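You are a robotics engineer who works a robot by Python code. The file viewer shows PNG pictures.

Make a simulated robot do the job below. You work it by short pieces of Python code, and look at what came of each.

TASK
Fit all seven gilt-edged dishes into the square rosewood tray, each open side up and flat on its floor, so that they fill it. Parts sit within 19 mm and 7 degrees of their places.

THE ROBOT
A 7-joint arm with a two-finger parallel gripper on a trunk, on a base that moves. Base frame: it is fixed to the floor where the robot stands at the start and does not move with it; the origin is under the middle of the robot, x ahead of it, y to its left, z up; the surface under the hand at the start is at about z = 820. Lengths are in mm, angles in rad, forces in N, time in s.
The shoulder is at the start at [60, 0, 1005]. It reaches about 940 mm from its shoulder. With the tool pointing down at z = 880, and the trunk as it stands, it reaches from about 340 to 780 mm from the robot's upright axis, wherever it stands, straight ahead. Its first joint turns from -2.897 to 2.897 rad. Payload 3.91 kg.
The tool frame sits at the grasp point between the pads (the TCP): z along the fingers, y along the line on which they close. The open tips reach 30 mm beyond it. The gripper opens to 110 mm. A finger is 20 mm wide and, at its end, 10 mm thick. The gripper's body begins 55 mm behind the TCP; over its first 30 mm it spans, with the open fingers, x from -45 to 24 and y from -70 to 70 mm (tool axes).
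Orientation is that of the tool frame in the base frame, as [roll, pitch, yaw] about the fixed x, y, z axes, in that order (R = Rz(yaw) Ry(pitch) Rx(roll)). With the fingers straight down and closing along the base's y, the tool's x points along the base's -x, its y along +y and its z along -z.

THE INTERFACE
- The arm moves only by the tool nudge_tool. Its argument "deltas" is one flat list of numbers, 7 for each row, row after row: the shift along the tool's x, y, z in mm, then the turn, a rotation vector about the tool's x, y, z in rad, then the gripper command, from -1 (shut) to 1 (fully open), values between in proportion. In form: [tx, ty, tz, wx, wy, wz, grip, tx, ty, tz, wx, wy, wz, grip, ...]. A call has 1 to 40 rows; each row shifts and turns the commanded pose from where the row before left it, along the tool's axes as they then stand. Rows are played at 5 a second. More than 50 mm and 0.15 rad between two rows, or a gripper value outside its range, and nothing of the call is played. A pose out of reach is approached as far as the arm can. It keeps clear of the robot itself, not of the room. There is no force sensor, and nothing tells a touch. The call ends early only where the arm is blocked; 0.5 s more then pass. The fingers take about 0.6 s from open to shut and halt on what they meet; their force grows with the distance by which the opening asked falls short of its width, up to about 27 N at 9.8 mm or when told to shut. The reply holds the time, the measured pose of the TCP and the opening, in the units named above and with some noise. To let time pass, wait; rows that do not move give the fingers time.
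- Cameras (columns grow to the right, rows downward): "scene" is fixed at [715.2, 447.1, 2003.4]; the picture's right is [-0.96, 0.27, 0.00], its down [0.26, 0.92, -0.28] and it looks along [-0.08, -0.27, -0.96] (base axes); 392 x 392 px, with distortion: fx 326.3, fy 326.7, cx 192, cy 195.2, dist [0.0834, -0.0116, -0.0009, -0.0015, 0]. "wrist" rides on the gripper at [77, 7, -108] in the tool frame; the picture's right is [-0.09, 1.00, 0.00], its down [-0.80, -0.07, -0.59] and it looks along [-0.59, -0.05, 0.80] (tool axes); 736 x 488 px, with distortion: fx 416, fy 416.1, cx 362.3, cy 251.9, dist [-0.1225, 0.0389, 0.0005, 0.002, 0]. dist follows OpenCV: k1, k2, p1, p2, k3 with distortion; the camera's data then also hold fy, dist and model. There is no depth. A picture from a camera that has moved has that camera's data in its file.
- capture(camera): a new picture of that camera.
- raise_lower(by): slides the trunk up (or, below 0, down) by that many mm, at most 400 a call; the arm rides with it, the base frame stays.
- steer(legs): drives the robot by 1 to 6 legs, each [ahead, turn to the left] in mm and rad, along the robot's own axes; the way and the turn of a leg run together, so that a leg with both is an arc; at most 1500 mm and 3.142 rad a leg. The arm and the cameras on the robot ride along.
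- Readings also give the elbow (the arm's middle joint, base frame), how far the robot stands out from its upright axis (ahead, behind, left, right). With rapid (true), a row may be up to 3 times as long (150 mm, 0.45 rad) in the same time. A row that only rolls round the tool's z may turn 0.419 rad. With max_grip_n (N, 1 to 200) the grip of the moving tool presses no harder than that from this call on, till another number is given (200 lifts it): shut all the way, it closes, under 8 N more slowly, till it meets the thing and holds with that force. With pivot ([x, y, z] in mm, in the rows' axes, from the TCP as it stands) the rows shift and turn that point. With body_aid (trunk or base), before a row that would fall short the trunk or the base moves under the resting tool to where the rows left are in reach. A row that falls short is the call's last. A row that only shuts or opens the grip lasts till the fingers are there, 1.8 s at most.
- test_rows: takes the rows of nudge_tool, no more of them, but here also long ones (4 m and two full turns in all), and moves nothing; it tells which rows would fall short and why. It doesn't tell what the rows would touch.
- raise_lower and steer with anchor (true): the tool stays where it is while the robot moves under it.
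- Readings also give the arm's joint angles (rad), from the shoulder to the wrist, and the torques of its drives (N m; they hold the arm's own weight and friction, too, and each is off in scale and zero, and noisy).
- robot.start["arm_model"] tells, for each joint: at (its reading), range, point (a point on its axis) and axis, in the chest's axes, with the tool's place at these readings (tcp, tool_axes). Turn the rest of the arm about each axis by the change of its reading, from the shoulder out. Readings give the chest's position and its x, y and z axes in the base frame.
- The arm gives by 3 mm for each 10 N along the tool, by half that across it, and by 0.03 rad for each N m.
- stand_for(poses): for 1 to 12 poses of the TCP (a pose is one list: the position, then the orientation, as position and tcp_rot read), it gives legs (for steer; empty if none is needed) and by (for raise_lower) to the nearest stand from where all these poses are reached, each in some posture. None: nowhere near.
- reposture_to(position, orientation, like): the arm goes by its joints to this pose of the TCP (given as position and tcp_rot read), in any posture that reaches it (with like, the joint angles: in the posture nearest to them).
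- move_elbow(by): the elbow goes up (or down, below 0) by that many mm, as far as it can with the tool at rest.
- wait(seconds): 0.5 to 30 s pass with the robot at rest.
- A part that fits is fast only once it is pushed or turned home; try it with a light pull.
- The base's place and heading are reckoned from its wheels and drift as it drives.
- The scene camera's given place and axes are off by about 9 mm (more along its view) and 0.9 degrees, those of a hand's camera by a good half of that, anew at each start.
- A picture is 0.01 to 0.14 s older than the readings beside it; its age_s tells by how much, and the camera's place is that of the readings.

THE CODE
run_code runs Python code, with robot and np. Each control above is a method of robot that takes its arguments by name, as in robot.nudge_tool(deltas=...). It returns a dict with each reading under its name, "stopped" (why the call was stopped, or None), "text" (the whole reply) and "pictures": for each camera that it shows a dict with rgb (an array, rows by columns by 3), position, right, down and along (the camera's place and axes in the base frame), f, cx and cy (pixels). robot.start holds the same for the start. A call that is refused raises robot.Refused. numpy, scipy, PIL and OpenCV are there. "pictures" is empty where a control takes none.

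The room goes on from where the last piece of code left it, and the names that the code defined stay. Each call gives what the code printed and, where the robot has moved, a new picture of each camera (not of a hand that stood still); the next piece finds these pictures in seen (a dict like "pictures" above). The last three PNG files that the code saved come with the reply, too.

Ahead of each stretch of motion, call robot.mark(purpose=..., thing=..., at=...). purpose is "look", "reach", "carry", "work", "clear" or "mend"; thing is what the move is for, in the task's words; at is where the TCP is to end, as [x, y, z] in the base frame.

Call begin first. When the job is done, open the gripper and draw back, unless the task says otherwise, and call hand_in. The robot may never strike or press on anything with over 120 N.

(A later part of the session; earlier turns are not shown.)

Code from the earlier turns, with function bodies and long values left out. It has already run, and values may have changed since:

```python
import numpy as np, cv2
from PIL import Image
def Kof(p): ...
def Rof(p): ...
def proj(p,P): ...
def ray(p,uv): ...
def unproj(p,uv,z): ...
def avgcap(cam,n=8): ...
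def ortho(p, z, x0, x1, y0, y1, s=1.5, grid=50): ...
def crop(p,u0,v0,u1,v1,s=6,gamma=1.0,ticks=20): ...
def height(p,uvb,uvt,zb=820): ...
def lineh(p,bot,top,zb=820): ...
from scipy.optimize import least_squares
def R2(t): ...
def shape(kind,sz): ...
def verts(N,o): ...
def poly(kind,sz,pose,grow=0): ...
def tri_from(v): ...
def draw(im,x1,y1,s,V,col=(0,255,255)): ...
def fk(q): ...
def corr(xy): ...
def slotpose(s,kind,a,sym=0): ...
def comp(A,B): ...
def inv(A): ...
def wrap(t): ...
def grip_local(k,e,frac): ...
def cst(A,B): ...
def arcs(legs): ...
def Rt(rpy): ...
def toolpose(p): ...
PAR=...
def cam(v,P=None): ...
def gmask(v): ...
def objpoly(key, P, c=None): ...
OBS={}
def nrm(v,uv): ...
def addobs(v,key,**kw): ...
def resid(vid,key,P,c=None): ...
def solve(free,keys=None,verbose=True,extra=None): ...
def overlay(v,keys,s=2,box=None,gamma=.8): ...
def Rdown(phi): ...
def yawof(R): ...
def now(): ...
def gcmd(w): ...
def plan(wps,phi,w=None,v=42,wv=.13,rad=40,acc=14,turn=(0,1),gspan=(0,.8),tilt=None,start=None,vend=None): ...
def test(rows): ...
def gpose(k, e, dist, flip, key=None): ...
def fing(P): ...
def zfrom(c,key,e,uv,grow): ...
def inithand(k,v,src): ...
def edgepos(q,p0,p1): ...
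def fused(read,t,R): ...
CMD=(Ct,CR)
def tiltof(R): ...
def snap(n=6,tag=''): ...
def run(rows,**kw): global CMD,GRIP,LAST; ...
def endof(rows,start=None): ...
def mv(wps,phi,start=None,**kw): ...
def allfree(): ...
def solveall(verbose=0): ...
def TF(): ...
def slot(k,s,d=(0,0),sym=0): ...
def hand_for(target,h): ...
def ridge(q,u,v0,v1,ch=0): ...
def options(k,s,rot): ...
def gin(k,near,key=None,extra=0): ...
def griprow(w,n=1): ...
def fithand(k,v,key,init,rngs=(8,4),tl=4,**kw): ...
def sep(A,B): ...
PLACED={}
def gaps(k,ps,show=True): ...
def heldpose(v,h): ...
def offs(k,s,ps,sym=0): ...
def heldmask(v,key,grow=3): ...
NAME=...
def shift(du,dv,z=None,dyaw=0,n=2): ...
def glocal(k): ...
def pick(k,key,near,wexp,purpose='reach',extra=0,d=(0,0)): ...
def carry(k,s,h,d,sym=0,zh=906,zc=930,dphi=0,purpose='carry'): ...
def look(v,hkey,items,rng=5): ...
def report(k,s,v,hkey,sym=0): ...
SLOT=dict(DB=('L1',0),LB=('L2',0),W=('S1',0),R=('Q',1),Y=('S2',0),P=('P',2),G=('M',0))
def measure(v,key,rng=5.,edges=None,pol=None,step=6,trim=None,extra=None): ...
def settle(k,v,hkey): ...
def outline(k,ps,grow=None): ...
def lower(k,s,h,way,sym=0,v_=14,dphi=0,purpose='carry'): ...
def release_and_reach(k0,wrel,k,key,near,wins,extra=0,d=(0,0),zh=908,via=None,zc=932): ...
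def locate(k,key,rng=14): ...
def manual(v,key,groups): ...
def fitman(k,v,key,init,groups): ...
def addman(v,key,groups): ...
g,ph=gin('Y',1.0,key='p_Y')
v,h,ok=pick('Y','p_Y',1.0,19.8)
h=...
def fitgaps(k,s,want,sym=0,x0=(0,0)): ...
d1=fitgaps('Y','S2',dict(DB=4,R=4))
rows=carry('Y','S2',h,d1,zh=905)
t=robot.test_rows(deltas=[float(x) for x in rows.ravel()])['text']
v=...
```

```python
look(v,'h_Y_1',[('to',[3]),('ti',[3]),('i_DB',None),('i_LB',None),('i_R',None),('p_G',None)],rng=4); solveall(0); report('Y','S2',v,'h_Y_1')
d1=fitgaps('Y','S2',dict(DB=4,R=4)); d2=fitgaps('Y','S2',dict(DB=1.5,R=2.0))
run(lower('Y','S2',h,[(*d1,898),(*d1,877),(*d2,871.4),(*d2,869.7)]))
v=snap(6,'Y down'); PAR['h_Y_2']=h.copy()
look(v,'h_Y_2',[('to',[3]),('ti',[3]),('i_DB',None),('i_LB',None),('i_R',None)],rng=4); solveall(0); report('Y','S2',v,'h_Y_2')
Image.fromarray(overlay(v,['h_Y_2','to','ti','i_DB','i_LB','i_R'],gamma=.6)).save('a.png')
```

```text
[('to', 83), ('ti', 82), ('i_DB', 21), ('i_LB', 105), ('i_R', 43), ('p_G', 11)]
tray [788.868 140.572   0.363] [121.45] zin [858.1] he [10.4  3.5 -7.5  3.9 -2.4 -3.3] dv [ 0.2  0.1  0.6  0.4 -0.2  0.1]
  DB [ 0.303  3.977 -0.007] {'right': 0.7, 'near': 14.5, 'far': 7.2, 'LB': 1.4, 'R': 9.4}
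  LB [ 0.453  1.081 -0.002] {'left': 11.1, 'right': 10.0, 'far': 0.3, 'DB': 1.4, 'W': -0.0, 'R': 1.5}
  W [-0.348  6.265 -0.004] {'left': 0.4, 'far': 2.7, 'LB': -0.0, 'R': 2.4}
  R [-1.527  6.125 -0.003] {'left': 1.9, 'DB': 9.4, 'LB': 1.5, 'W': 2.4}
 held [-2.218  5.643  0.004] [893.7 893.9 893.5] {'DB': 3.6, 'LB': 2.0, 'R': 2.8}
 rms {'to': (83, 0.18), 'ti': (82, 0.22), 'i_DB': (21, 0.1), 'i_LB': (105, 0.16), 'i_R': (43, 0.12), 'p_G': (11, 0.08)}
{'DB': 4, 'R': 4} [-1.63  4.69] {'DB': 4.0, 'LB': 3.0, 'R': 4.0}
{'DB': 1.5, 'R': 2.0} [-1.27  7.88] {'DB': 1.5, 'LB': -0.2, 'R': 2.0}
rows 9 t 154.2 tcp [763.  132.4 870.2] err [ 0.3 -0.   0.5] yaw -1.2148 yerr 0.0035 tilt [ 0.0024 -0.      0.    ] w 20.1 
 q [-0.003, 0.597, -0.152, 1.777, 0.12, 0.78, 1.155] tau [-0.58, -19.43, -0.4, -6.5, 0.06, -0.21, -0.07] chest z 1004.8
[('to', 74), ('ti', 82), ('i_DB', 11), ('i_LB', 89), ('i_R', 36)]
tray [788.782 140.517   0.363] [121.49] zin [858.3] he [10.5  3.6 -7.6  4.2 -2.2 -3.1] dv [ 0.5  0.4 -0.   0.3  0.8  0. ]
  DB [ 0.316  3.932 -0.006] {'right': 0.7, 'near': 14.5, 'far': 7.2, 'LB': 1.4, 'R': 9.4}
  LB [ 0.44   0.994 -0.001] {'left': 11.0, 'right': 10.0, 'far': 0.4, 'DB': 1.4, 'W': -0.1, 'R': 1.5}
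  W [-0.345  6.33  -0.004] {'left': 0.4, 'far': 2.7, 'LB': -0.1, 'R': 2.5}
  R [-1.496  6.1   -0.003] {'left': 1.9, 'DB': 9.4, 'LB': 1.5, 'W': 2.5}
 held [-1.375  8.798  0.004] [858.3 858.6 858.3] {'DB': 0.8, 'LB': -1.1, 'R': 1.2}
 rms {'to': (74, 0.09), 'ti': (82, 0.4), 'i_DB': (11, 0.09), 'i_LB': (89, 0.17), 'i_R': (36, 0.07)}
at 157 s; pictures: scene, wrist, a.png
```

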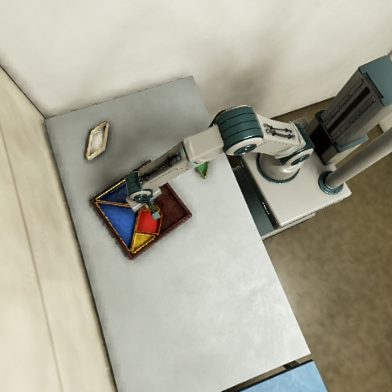

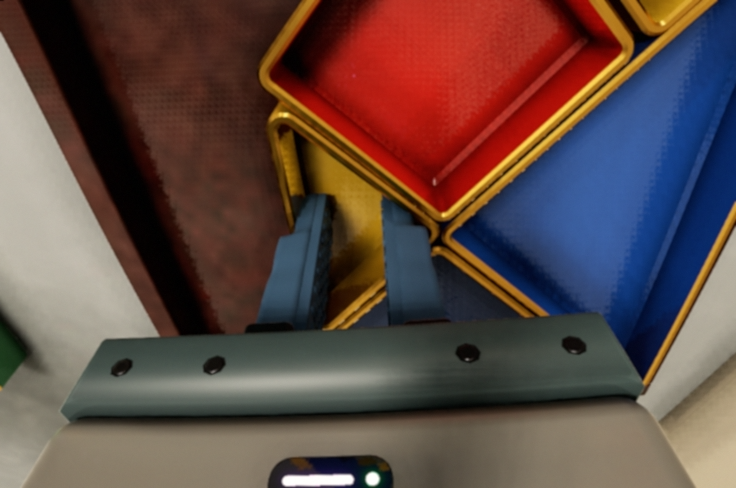

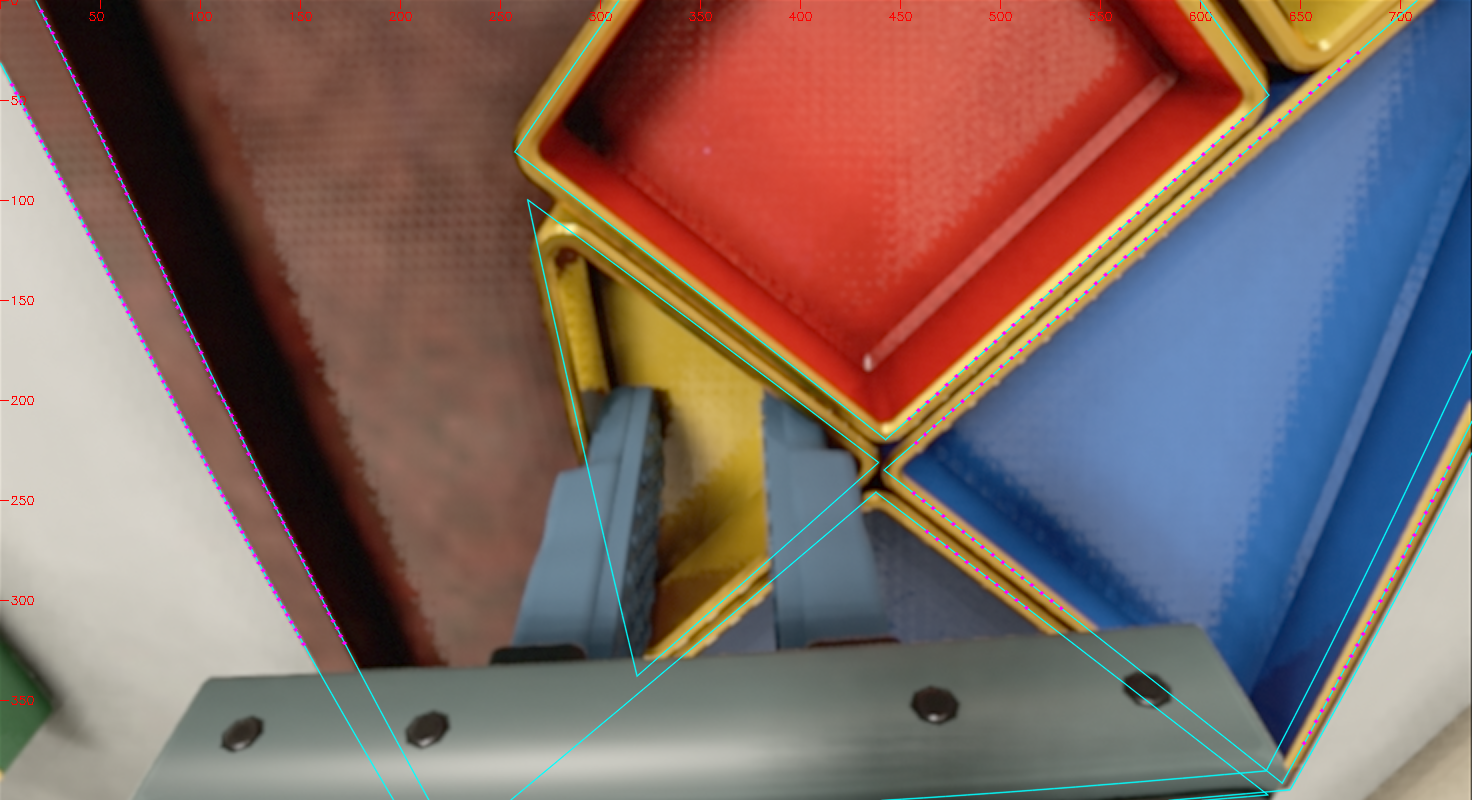

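```python
settle('Y',v,'h_Y_2')
rows=release_and_reach('Y',6,'P','p_P',-1.94,14,zh=903,zc=926)
g,ph=gin('P',-1.94,key='p_P')
t=robot.test_rows(deltas=[float(x) for x in np.vstack([rows,mv([[g[0],g[1],859]],ph,start=endof(rows))]).ravel()])['text']; print(t)
if 'every row' in t:
    run(rows); v=locate('P','p_P',rng=12); Image.fromarray(overlay(v,['p_P'],box=(180,0,560,340),s=4)).save('a.png')
```

```text
[ 884.47205841 -165.31092945] -1.9475580114700883
rows 1 t 159.0 tcp [762.9 133.2 870.7] err [0.3 0.7 1. ] yaw -1.2144 yerr 0.0039 tilt [ 0.0021  0.0002 -0.    ] w 6.4 
 q [-0.005, 0.595, -0.152, 1.777, 0.12, 0.78, 1.155] tau [-0.1, -19.19, -0.28, -6.03, -0.01, -0.18, 0.02] chest z 1004.8
every row is in reach
rows 13 t 162.1 tcp [ 885.6 -164.7  903.4] err [1.1 0.6 0.4] yaw -1.9483 yerr -0.0007 tilt [ 0.0034 -0.003   0.    ] w 14.0 
 q [0.435, 1.061, -0.339, 0.794, 0.298, 1.326, 1.417] tau [-0.72, -26.86, -0.96, -7.29, -0.03, -0.16, -0.08] chest z 1004.8
64 [33 22  6  3] [ 884.35593232 -164.27954083    1.20292177] [27.07697538 39.56616692] [848.34768959] 0.29
at 162 s; pictures: scene, wrist, a.png
```

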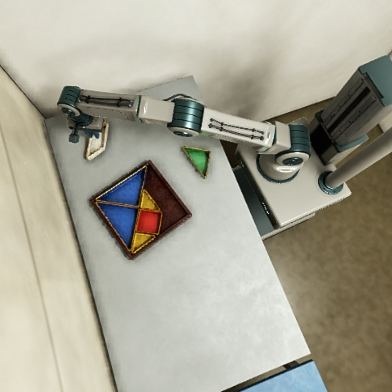

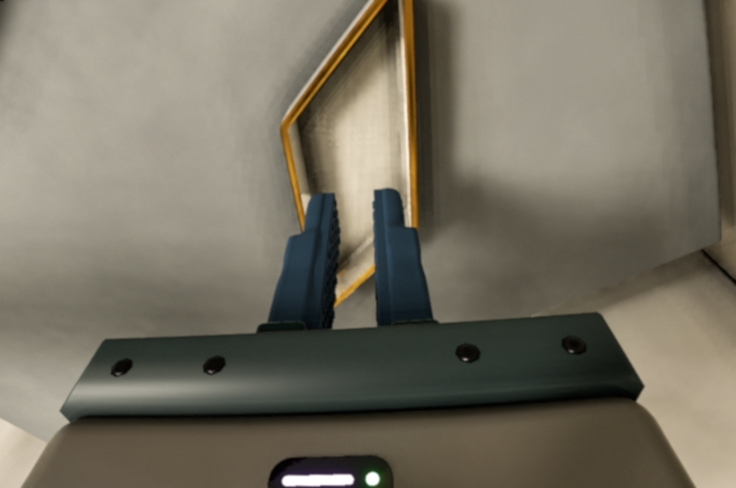

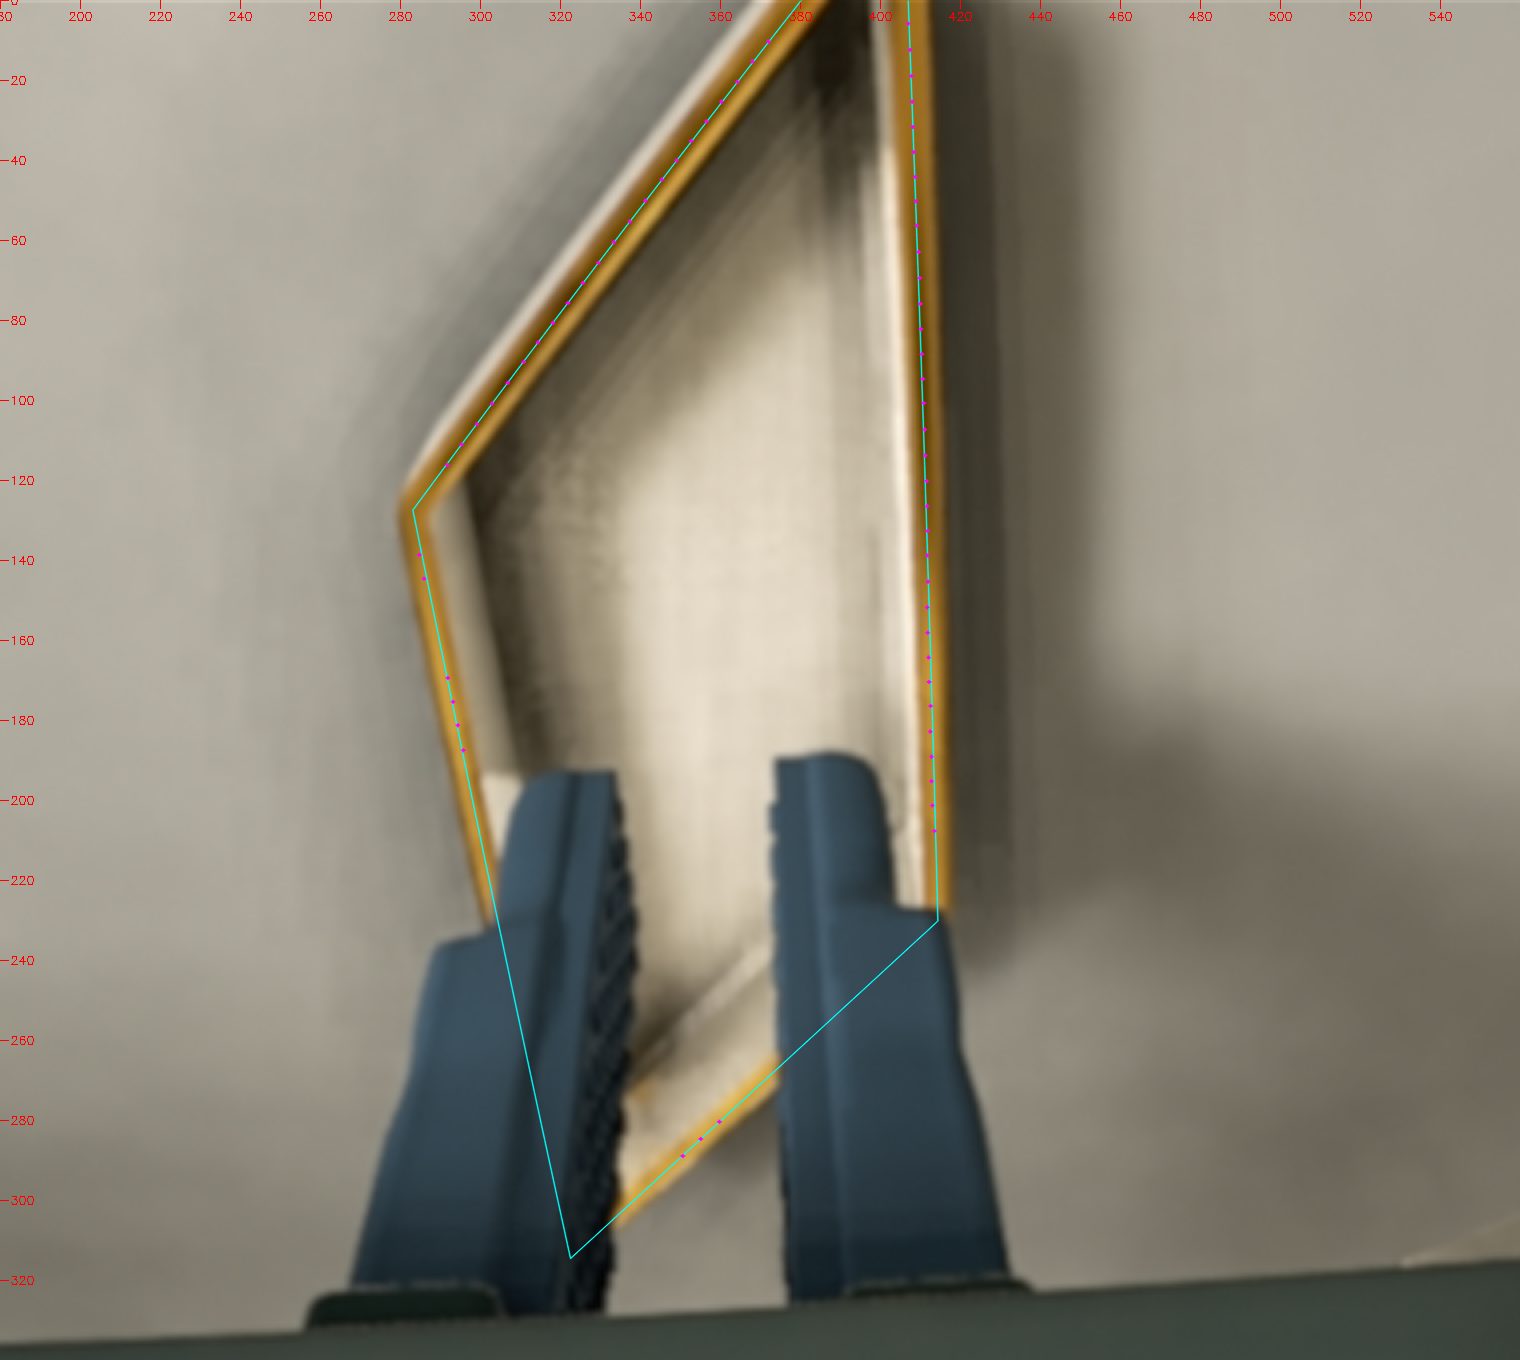

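```python
v,h,ok=pick('P','p_P',-1.94,30.5); print(ok)
Image.fromarray(overlay(v,['h_P_0'],box=(180,0,560,340),s=3)).save('b.png')
sy=[s_ for s_ in (0,2) if abs(hand_for(slot('P','P',(0,0),s_),h)[1]+1.21)<.3][0]; SLOT['P']=('P',sy); print(sy)
d1=fitgaps('P','P',dict(DB=4.5,near=5),sy); d2=fitgaps('P','P',dict(DB=1,near=4.5),sy)
if ok:
    xy,ph=hand_for(slot('P','P',d1,sy),h); c0=CMD[0]
    rows=mv([[c0[0],c0[1],924],[xy[0],xy[1],928],[xy[0],xy[1],905]],ph,rad=[28,30],v=38,acc=9,wv=.14,turn=(.12,.92))
    robot.mark(purpose='carry',thing=NAME['P'],at=[float(xy[0]),float(xy[1]),870])
    t=robot.test_rows(deltas=[float(x) for x in rows.ravel()])['text']; print(t)
    if 'every row' in t:
        run(rows); v=snap(6,'P hover'); h=fithand('P',v,'h_P_1',h*[1,1,1,1,0,0],rngs=(5,3))
        Image.fromarray(overlay(v,['h_P_1','to','ti','i_DB','i_LB','i_R','i_Y','p_G'],gamma=.6)).save('a.png')
```

```text
rows 7 t 168.3 tcp [ 884.6 -163.7  859.6] err [0.2 0.6 0.6] yaw -1.9393 yerr -0.0006 tilt [ 0.0018 -0.0039  0.    ] w 31.7 
 q [0.429, 1.096, -0.33, 0.85, 0.305, 1.236, 1.4] tau [-0.43, -26.48, -1.7, -7.59, -0.07, -0.13, -0.01] chest z 1004.8
[ -0.577  -0.007   0.001 -11.29    0.      0.   ]
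h_P_0 [ -0.491  -0.223   0.001 -11.281  -0.022  -0.039] +- [0.151 0.42  0.003 2.99  3.998 3.993]
rms {(28, 'h_P_0'): (54, 0.08)}
True
2
{'DB': 4.5, 'near': 5} [-1.19  3.57] {'right': 11.5, 'near': 5.0, 'DB': 4.5, 'R': 14.6, 'Y': 8.1}
{'DB': 1, 'near': 4.5} [4.26 3.07] {'right': 6.1, 'near': 4.5, 'DB': 1.0, 'Y': 8.6}
every row is in reach
rows 14 t 174.3 tcp [718.3  83.4 905.8] err [1.4 0.7 0.8] yaw -1.2106 yerr -0.0017 tilt [-0.002  -0.0056 -0.    ] w 31.7 
 q [0.049, 0.447, -0.199, 1.922, 0.115, 0.78, 1.047] tau [0.28, -17.08, 0.18, -6.51, 0.08, -0.09, -0.01] chest z 1004.8
h_P_1 [ -0.567  -0.242   0.001 -11.279  -0.052  -0.093] +- [0.152 0.421 0.003 2.99  3.998 3.993]
rms {(29, 'h_P_1'): (52, 0.1)}
at 177 s; pictures: scene, wrist, b.png, a.png
```

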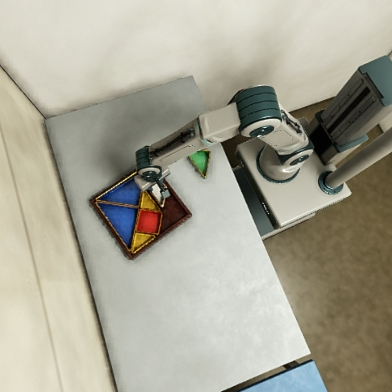

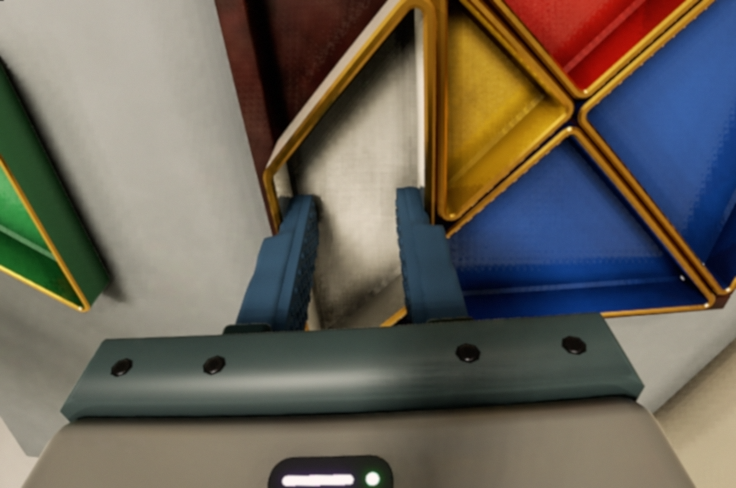

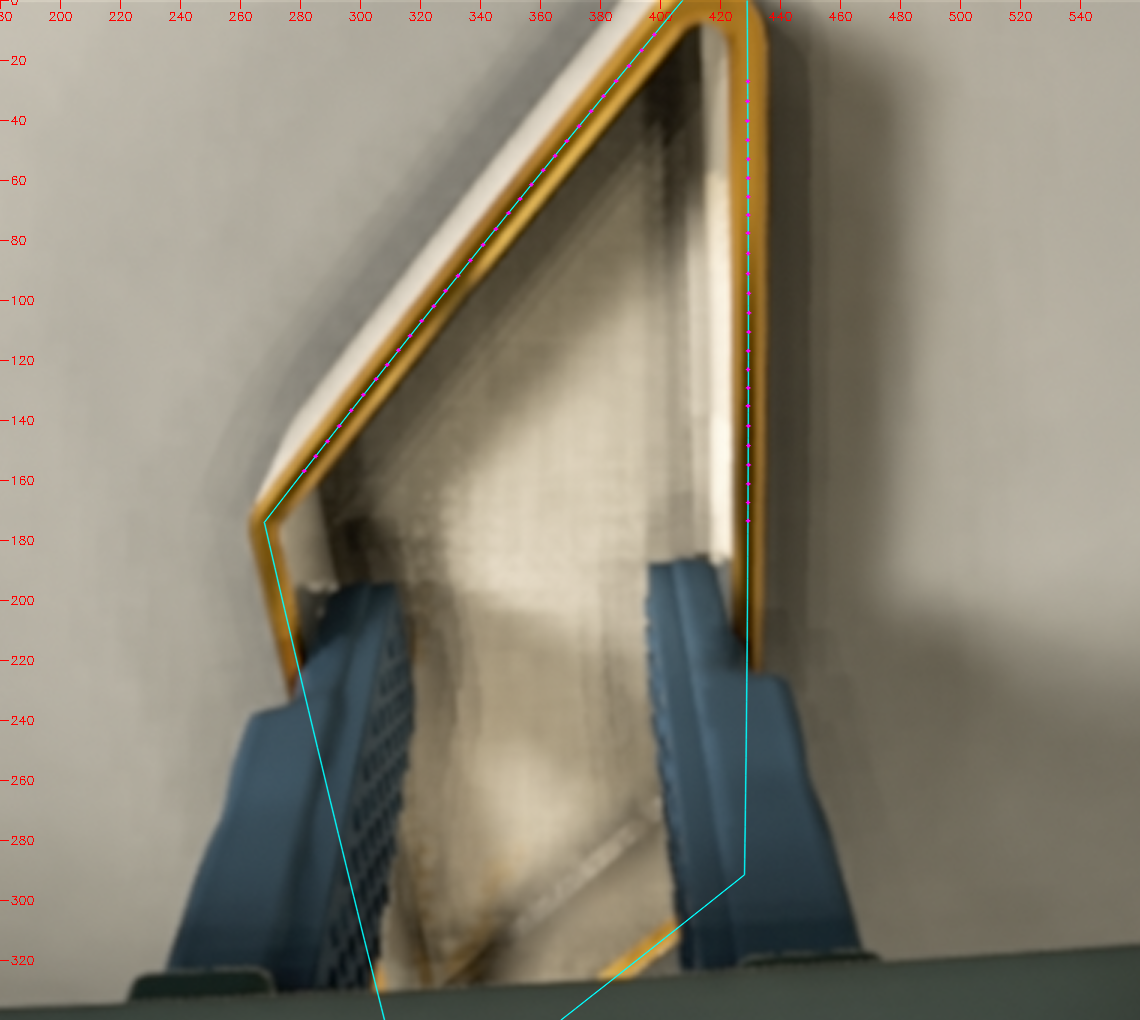

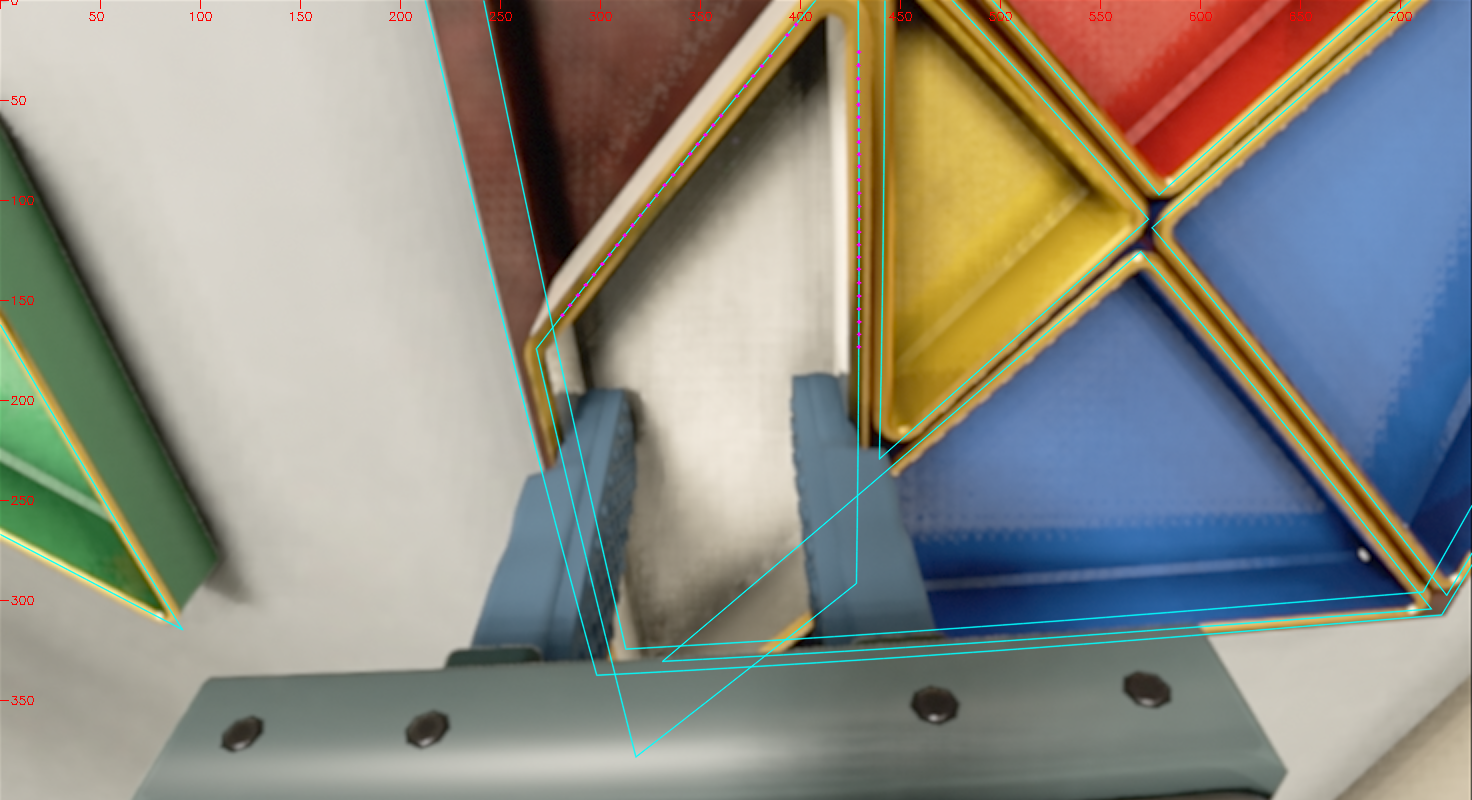

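```python
look(v,'h_P_1',[('to',[3]),('ti',[3]),('i_DB',None),('i_LB',None),('i_R',None),('p_G',None)],rng=4); solveall(0); report('P','P',v,'h_P_1',sy)
d1=fitgaps('P','P',dict(DB=4.5,near=5),sy); d2=fitgaps('P','P',dict(DB=1.0,near=4.5),sy)
run(lower('P','P',h,[(*d1,898),(*d1,877),(*d2,871.0),(*d2,869.3)],sym=sy))
v=snap(6,'P down'); h=fithand('P',v,'h_P_2',h*[1,1,1,1,0,0],rngs=(4,3))
look(v,'h_P_2',[('to',[3]),('ti',[3]),('i_DB',None),('i_LB',None),('i_R',None),('p_G',None)],rng=4); solveall(0); report('P','P',v,'h_P_2',sy)
Image.fromarray(overlay(v,['h_P_2','to','ti','i_DB','i_LB','i_R','i_Y'],gamma=.6)).save('a.png')
```

```text
[('to', 39), ('ti', 30), ('i_DB', 64), ('i_LB', 47), ('i_R', 33), ('p_G', 33)]
tray [788.756 140.628   0.363] [121.37] zin [858.2] he [10.3  3.5 -7.6  4.2 -1.8 -3.3] dv [-0.5  0.4  0.   0.6  1.5 -0.2]
  DB [ 0.657  3.919 -0.007] {'right': 0.1, 'near': 14.1, 'far': 6.8, 'LB': 1.4, 'R': 9.3, 'Y': 0.8}
  LB [ 0.564  1.043 -0.001] {'left': 11.1, 'right': 9.9, 'far': 0.3, 'DB': 1.4, 'W': -0.2, 'R': 1.4, 'Y': -1.0}
  W [-0.293  6.42  -0.004] {'left': 0.4, 'far': 2.5, 'LB': -0.2, 'R': 2.8}
  R [-1.265  6.042 -0.004] {'left': 2.2, 'DB': 9.3, 'LB': 1.4, 'W': 2.8, 'Y': 1.1}
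  Y [-1.275  8.749  0.003] {'DB': 0.8, 'LB': -1.0, 'R': 1.1}
 held [-1.773  4.811 -0.002] [894.7 894.2 894.4 894.9] {'right': 12.1, 'near': 6.0, 'DB': 4.1, 'R': 13.0, 'Y': 6.6}
 rms {'h_P_1': (52, 0.12), 'to': (39, 0.18), 'ti': (30, 0.35), 'i_DB': (64, 0.24), 'i_LB': (47, 0.3), 'i_R': (33, 0.12), 'p_G': (33, 0.08)}
{'DB': 4.5, 'near': 5} [-1.31  3.59] {'right': 11.6, 'near': 5.0, 'DB': 4.5, 'R': 14.3, 'Y': 8.0}
{'DB': 1.0, 'near': 4.5} [4.13 3.09] {'right': 6.2, 'near': 4.5, 'DB': 1.0, 'Y': 8.5}
rows 9 t 179.9 tcp [718.4  78.3 869.6] err [0.1 0.7 0.3] yaw -1.211 yerr -0.0026 tilt [-0.0009 -0.005  -0.    ] w 31.7 
 q [0.07, 0.511, -0.188, 1.941, 0.136, 0.698, 1.019] tau [0.2, -17.72, -0.19, -6.32, -0.01, -0.18, -0.05] chest z 1004.8
h_P_2 [ -0.892   0.197  -0.009 -11.296  -0.248  -0.451] +- [0.179 0.44  0.003 2.989 3.999 3.995]
rms {(30, 'h_P_2'): (47, 0.56)}
[('to', 54), ('ti', 38), ('i_DB', 66), ('i_LB', 42), ('i_R', 28), ('p_G', 11)]
tray [788.757 140.623   0.363] [121.41] zin [858.2] he [10.4  3.6 -7.6  4.2 -1.9 -3.3] dv [ 0.1  0.4  0.3 -0.5 -0.6 -0. ]
  DB [ 0.615  3.822 -0.007] {'right': 0.2, 'near': 14.0, 'far': 7.0, 'LB': 1.5, 'R': 9.2, 'Y': 0.7}
  LB [ 0.622  1.021 -0.002] {'left': 11.2, 'right': 9.8, 'far': 0.3, 'DB': 1.5, 'W': -0.1, 'R': 1.4, 'Y': -1.0}
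  W [-0.257  6.427 -0.004] {'left': 0.5, 'far': 2.5, 'LB': -0.1, 'R': 2.7}
  R [-1.192  6.088 -0.002] {'left': 2.2, 'DB': 9.2, 'LB': 1.4, 'W': 2.7, 'Y': 1.0}
  Y [-1.286  8.76   0.003] {'DB': 0.7, 'LB': -1.0, 'R': 1.0}
 held [ 3.524  3.209 -0.012] [858.8 858.1 858.4 859. ] {'right': 7.1, 'near': 3.7, 'DB': 1.8, 'Y': 7.5}
 rms {'h_P_2': (47, 0.56), 'to': (54, 0.18), 'ti': (38, 1.8), 'i_DB': (66, 0.26), 'i_LB': (42, 0.17), 'i_R': (28, 0.46), 'p_G': (11, 0.05)}
at 183 s; pictures: scene, wrist, a.png
```

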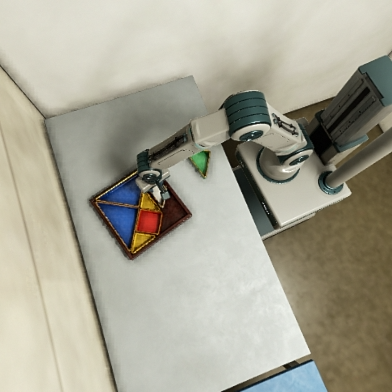

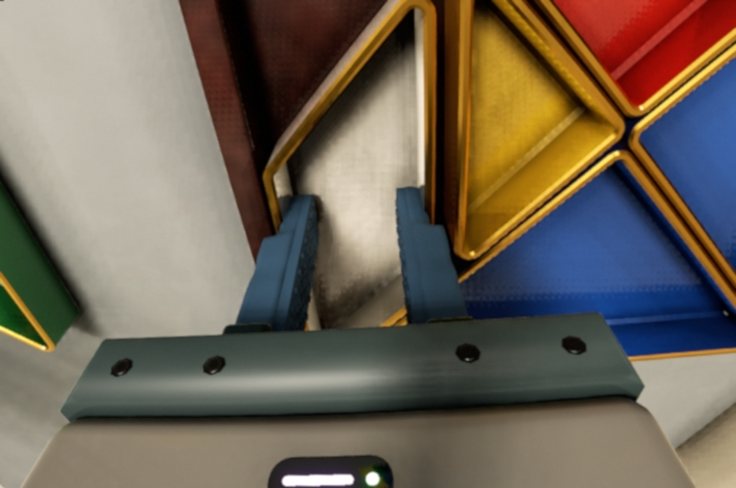

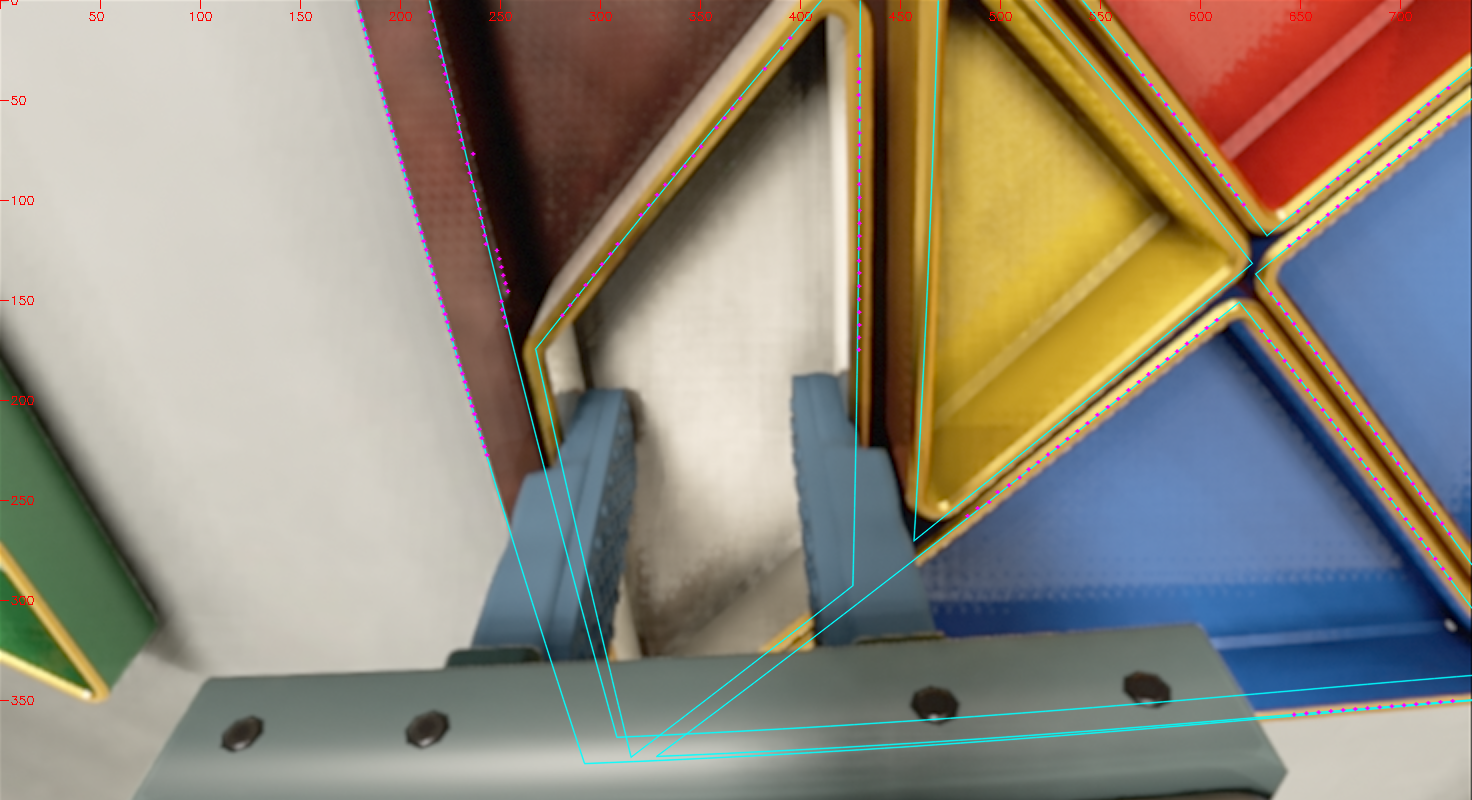

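```python
OBS.pop((v['id'],'ti'),None); PAR['h_P_2']=PAR['h_P_1'].copy(); OBS.pop((v['id'],'h_P_2'),None); solveall(0); report('P','P',v,'h_P_2',sy)
settle('P',v,'h_P_2')
c0=CMD[0]; g,ph=gin('G',-1.24,key='p_G'); print(g,ph,PAR['p_G'],PAR['s_G'])
robot.mark(purpose='clear',thing=NAME['P'],at=[float(c0[0]),float(c0[1]),915])
run(griprow(16))
robot.mark(purpose='reach',thing=NAME['G'],at=[float(g[0]),float(g[1]),859])
rows=np.vstack([mv([[c0[0],c0[1],926],[g[0],g[1],922],[g[0],g[1],859]],ph,w=28,rad=[28,24],turn=(.15,.75),gspan=(.25,.55),acc=12,vend=5,wv=.14),griprow(55.6,2)])
t=robot.test_rows(deltas=[float(x) for x in rows.ravel()])['text']; print(t)
if 'every row' in t:
    run(rows); v=snap(5,'G gripped'); h0=inithand('G',v,'p_G'); print(h0.round(3)); h=fithand('G',v,'h_G_0',h0)
    Image.fromarray(overlay(v,['h_G_0'],box=(150,0,560,340),s=3.5)).save('a.png')
```

```text
tray [788.756 140.621   0.363] [121.39] zin [858.2] he [10.4  3.6 -7.6  4.2 -1.9 -3.3] dv [ 0.   0.4  0.3 -0.4 -0.7  0.1]
  DB [ 0.626  3.827 -0.007] {'right': 0.2, 'near': 14.0, 'far': 7.0, 'LB': 1.5, 'R': 9.2, 'Y': 0.7}
  LB [ 0.615  1.025 -0.002] {'left': 11.2, 'right': 9.8, 'far': 0.3, 'DB': 1.5, 'W': -0.1, 'R': 1.4, 'Y': -1.0}
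  W [-0.274  6.428 -0.004] {'left': 0.4, 'far': 2.5, 'LB': -0.1, 'R': 2.7}
  R [-1.196  6.077 -0.002] {'left': 2.2, 'DB': 9.2, 'LB': 1.4, 'W': 2.7, 'Y': 1.0}
  Y [-1.286  8.757  0.003] {'DB': 0.7, 'LB': -1.0, 'R': 1.0}
 held [ 3.205  3.617 -0.003] [858.8 858.2 858.4 859. ] {'right': 7.2, 'near': 4.8, 'DB': 1.4, 'Y': 7.8}
 rms {'to': (54, 0.13), 'i_DB': (66, 0.27), 'i_LB': (42, 0.18), 'i_R': (28, 0.46), 'p_G': (11, 0.05)}
[524.49658519  13.27786815] -1.2398734826586544 [526.3739504   13.92284881  -0.45447532] [32.36415645]
rows 1 t 184.0 tcp [718.4  78.3 869.8] err [0.1 0.7 0.5] yaw -1.2117 yerr -0.0032 tilt [-0.0004 -0.0047 -0.    ] w 16.2 
 q [0.07, 0.511, -0.188, 1.941, 0.136, 0.7, 1.021] tau [-0.36, -16.67, -0.39, -5.44, 0.01, -0.15, -0.03] chest z 1004.9
every row is in reach
rows 15 t 191.9 tcp [524.6  13.7 861.1] err [0.1 0.4 2.1] yaw -1.2381 yerr 0.0018 tilt [-0.002  -0.0006 -0.    ] w 44.4 
 q [0.22, 0.213, -0.295, 2.513, 0.152, 0.426, 0.74] tau [-0.51, -9.84, 0.09, -4.39, 0.07, -0.2, 0.03] chest z 1004.8
[ -0.348  -1.677  -2.358 -12.733   0.      0.   ]
h_G_0 [ -1.749  -2.269  -2.335 -12.375   0.147   0.363] +- [0.135 0.136 0.003 0.278 3.931 3.955]
rms {(31, 'h_G_0'): (60, 0.34)}
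at 194 s; pictures: scene, wrist, a.png
```

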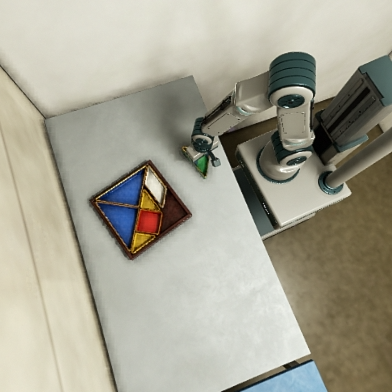

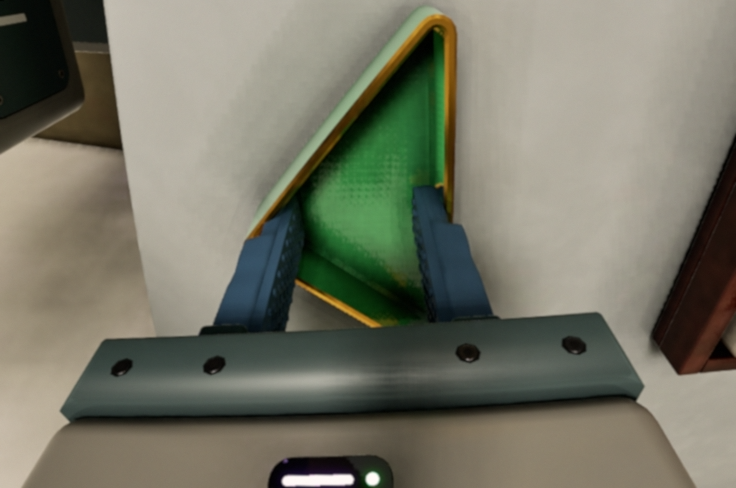

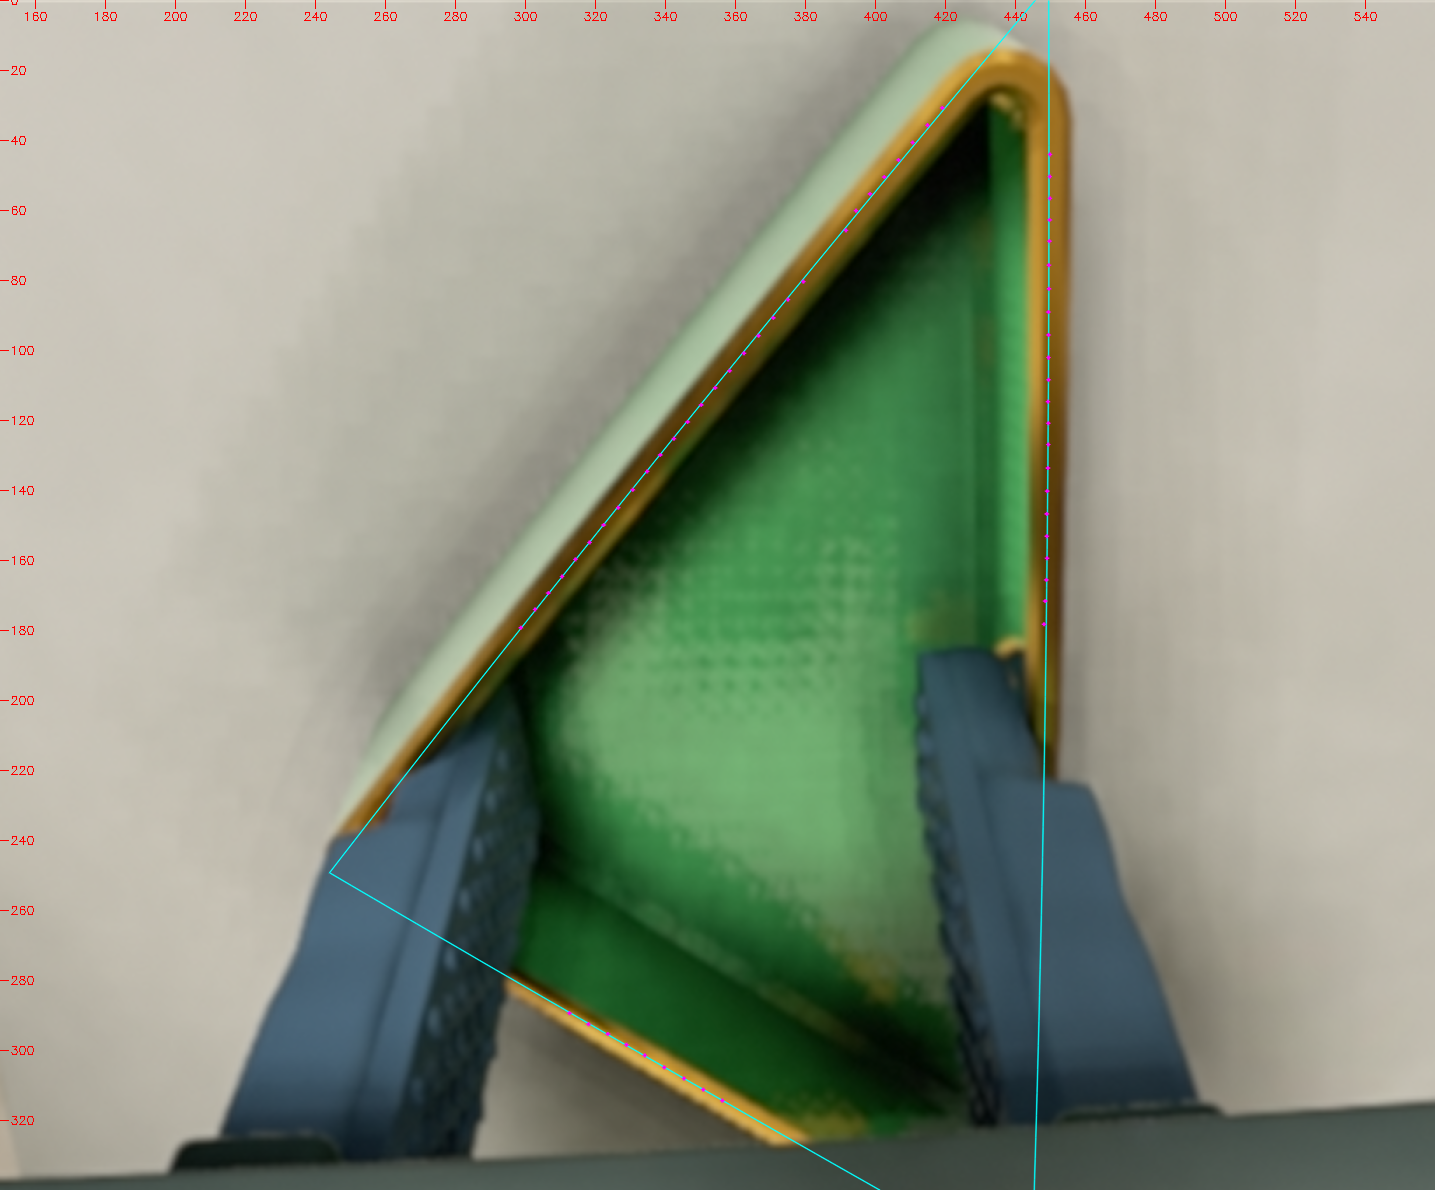

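```python
def centred():
    best=max(((min(gaps('G',slot('G','M',(a,b))).values()),a,b) for a in np.arange(0,5,.25) for b in np.arange(0,5,.25))); print(best,gaps('G',slot('G','M',best[1:]))); return np.array(best[1:])
d=centred()
rows=carry('G','M',h,d,zh=904,zc=928); t=robot.test_rows(deltas=[float(x) for x in rows.ravel()])['text']; print(t,rows[:,5].sum())
if 'every row' in t:
    run(rows); v=snap(6,'G hover'); h1=fithand('G',v,'h_G_1',h*[1,1,1,1,0,0],rngs=(4,3))
    look(v,'h_G_1',[('to',[2,3]),('ti',[2,3]),('i_DB',None),('i_LB',None),('i_R',None),('i_P',None)],rng=4); solveall(0); report('G','M',v,'h_G_1')
    Image.fromarray(overlay(v,['h_G_1','to','ti','i_DB','i_LB','i_R','i_Y','i_P'],gamma=.6)).save('a.png')
```

```text
(3.6, np.float64(2.25), np.float64(2.25)) {'left': 3.6, 'near': 3.6, 'R': 3.7, 'Y': 13.2, 'P': 5.1}
to [679.62304316 191.60807239] -2.0137487076615876
every row is in reach 0.7738752250029334
rows 13 t 198.3 tcp [679.6 191.7 906.2] err [-0.1  0.1  2.2] yaw -2.0152 yerr -0.0014 tilt [ 0.0046 -0.0035  0.    ] w 44.8 
 q [-0.209, 0.384, -0.211, 2.025, 0.113, 0.747, 2.094] tau [-0.29, -16.24, -0.07, -6.06, -0.03, -0.22, -0.13] chest z 1004.8
h_G_1 [ -1.274  -2.309  -2.342 -12.283  -0.252  -0.677] +- [0.182 0.189 0.005 0.296 3.918 3.955]
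rms {(32, 'h_G_1'): (48, 0.7)}
[('to', 56), ('ti', 52), ('i_DB', 30), ('i_LB', 29), ('i_R', 49), ('i_P', 16)]
tray [788.732 140.672   0.363] [121.42] zin [858.3] he [10.4  3.6 -7.6  4.  -2.  -3.2] dv [ 0.2 -0.2 -0.4 -0.9 -0.2 -0. ]
  DB [ 0.606  3.831 -0.007] {'right': 0.2, 'near': 14.2, 'far': 7.1, 'LB': 1.5, 'R': 9.2, 'Y': 0.7, 'P': 1.3}
  LB [ 0.663  0.998 -0.002] {'left': 11.3, 'right': 9.8, 'far': 0.3, 'DB': 1.5, 'W': -0.1, 'R': 1.4, 'Y': -1.1}
  W [-0.201  6.405 -0.004] {'left': 0.5, 'far': 2.6, 'LB': -0.1, 'R': 2.7}
  R [-1.115  6.034 -0.002] {'left': 2.3, 'DB': 9.2, 'LB': 1.4, 'W': 2.7, 'Y': 1.0}
  Y [-1.226  8.771  0.003] {'DB': 0.7, 'LB': -1.1, 'R': 1.0, 'P': 7.7}
  P [ 3.265  3.741 -0.002] {'right': 7.1, 'near': 5.0, 'DB': 1.3, 'Y': 7.7}
 held [ 2.222  2.686 -0.008] [893.7 893.8 893.1] {'left': 3.3, 'near': 3.5, 'R': 3.0, 'Y': 12.9, 'P': 5.2}
 rms {'h_G_1': (48, 0.69), 'to': (56, 0.22), 'ti': (52, 0.45), 'i_DB': (30, 0.28), 'i_LB': (29, 0.46), 'i_R': (49, 0.11), 'i_P': (16, 0.06)}
at 201 s; pictures: scene, wrist, a.png
```

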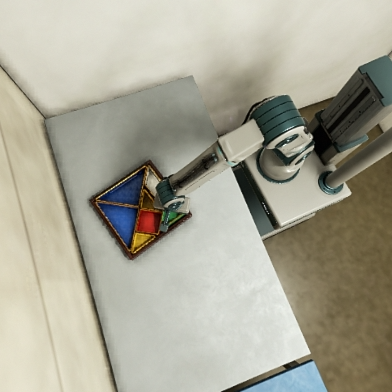

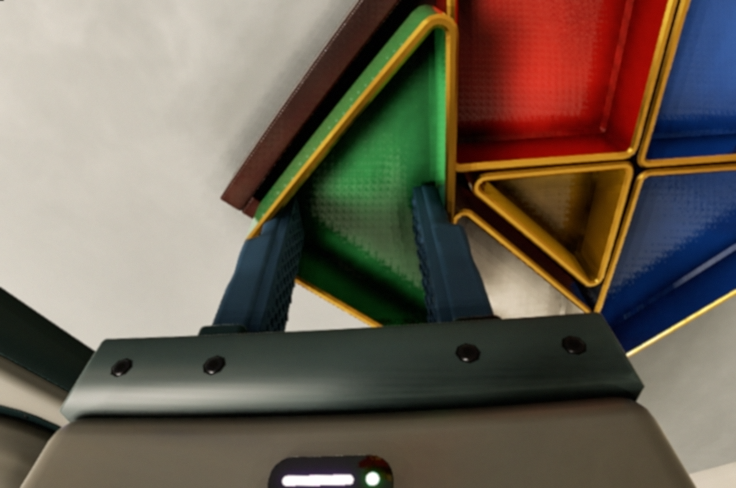

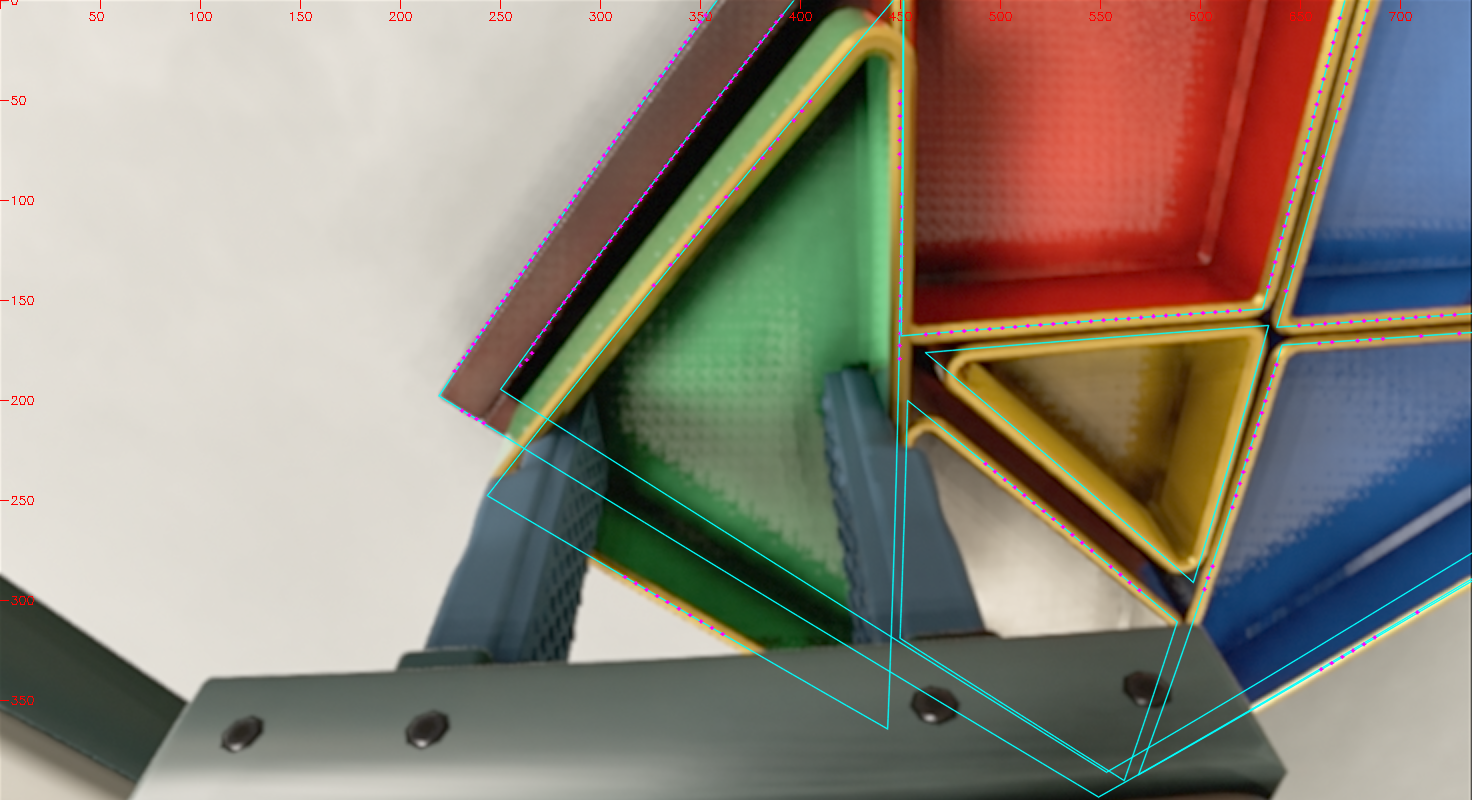

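```python
hh=(h+h1)/2; d=centred()
run(lower('G','M',hh,[(d[0],d[1]-.3,897),(d[0],d[1]-.3,880),(d[0],d[1]-.3,869.6)],v_=10))
v=snap(6,'G down'); h2=fithand('G',v,'h_G_2',hh*[1,1,1,1,0,0],rngs=(4,3))
look(v,'h_G_2',[('to',[2,3]),('ti',[2]),('i_DB',None),('i_LB',None),('i_R',None),('i_P',None)],rng=4); solveall(0); report('G','M',v,'h_G_2')
Image.fromarray(overlay(v,['h_G_2','to','ti','i_R','i_P'],gamma=.6)).save('a.png')
```

```text
(3.6, np.float64(2.5), np.float64(2.25)) {'left': 3.8, 'near': 3.6, 'R': 3.6, 'Y': 13.0, 'P': 5.1}
rows 9 t 203.6 tcp [679.4 192.1 870.8] err [0.1 1.  1.2] yaw -2.0152 yerr -0.0046 tilt [ 0.0038 -0.003   0.    ] w 45.0 
 q [-0.168, 0.447, -0.161, 2.051, 0.112, 0.656, 2.098] tau [-0.01, -16.74, 0.21, -5.49, 0.06, -0.15, -0.06] chest z 1004.5
h_G_2 [ -1.023  -2.466  -2.339 -11.909  -0.469  -0.663] +- [0.149 0.176 0.005 0.324 3.918 3.952]
rms {(33, 'h_G_2'): (46, 0.62)}
[('to', 69), ('ti', 0), ('i_DB', 19), ('i_LB', 19), ('i_R', 56), ('i_P', 8)]
tray [788.75  140.678   0.363] [121.41] zin [858.3] he [10.4  3.6 -7.6  4.  -2.2 -3.1] dv [-0.1 -0.2  0.1 -0.5  0.3 -0.7]
  DB [ 0.579  3.833 -0.008] {'right': 0.2, 'near': 14.2, 'far': 7.1, 'LB': 1.4, 'R': 9.1, 'Y': 0.7, 'P': 1.2}
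  LB [ 0.618  0.988 -0.002] {'left': 11.2, 'right': 9.8, 'far': 0.3, 'DB': 1.4, 'W': -0.1, 'R': 1.3, 'Y': -1.1}
  W [-0.22   6.377 -0.004] {'left': 0.5, 'far': 2.6, 'LB': -0.1, 'R': 2.5}
  R [-1.204  6.009 -0.001] {'left': 2.1, 'DB': 9.1, 'LB': 1.3, 'W': 2.5, 'Y': 1.0}
  Y [-1.223  8.748  0.003] {'DB': 0.7, 'LB': -1.1, 'R': 1.0, 'P': 7.7}
  P [ 3.278  3.753 -0.002] {'right': 7.1, 'near': 5.0, 'DB': 1.2, 'Y': 7.7}
 held [ 1.619  2.666 -0.005] [859.1 859.2 858.6] {'left': 2.8, 'near': 3.6, 'R': 3.4, 'Y': 13.4, 'P': 5.6}
 rms {'h_G_2': (46, 0.63), 'to': (69, 0.07), 'i_DB': (19, 0.61), 'i_LB': (19, 0.24), 'i_R': (56, 0.32), 'i_P': (8, 0.06)}
at 207 s; pictures: scene, wrist, a.png
```

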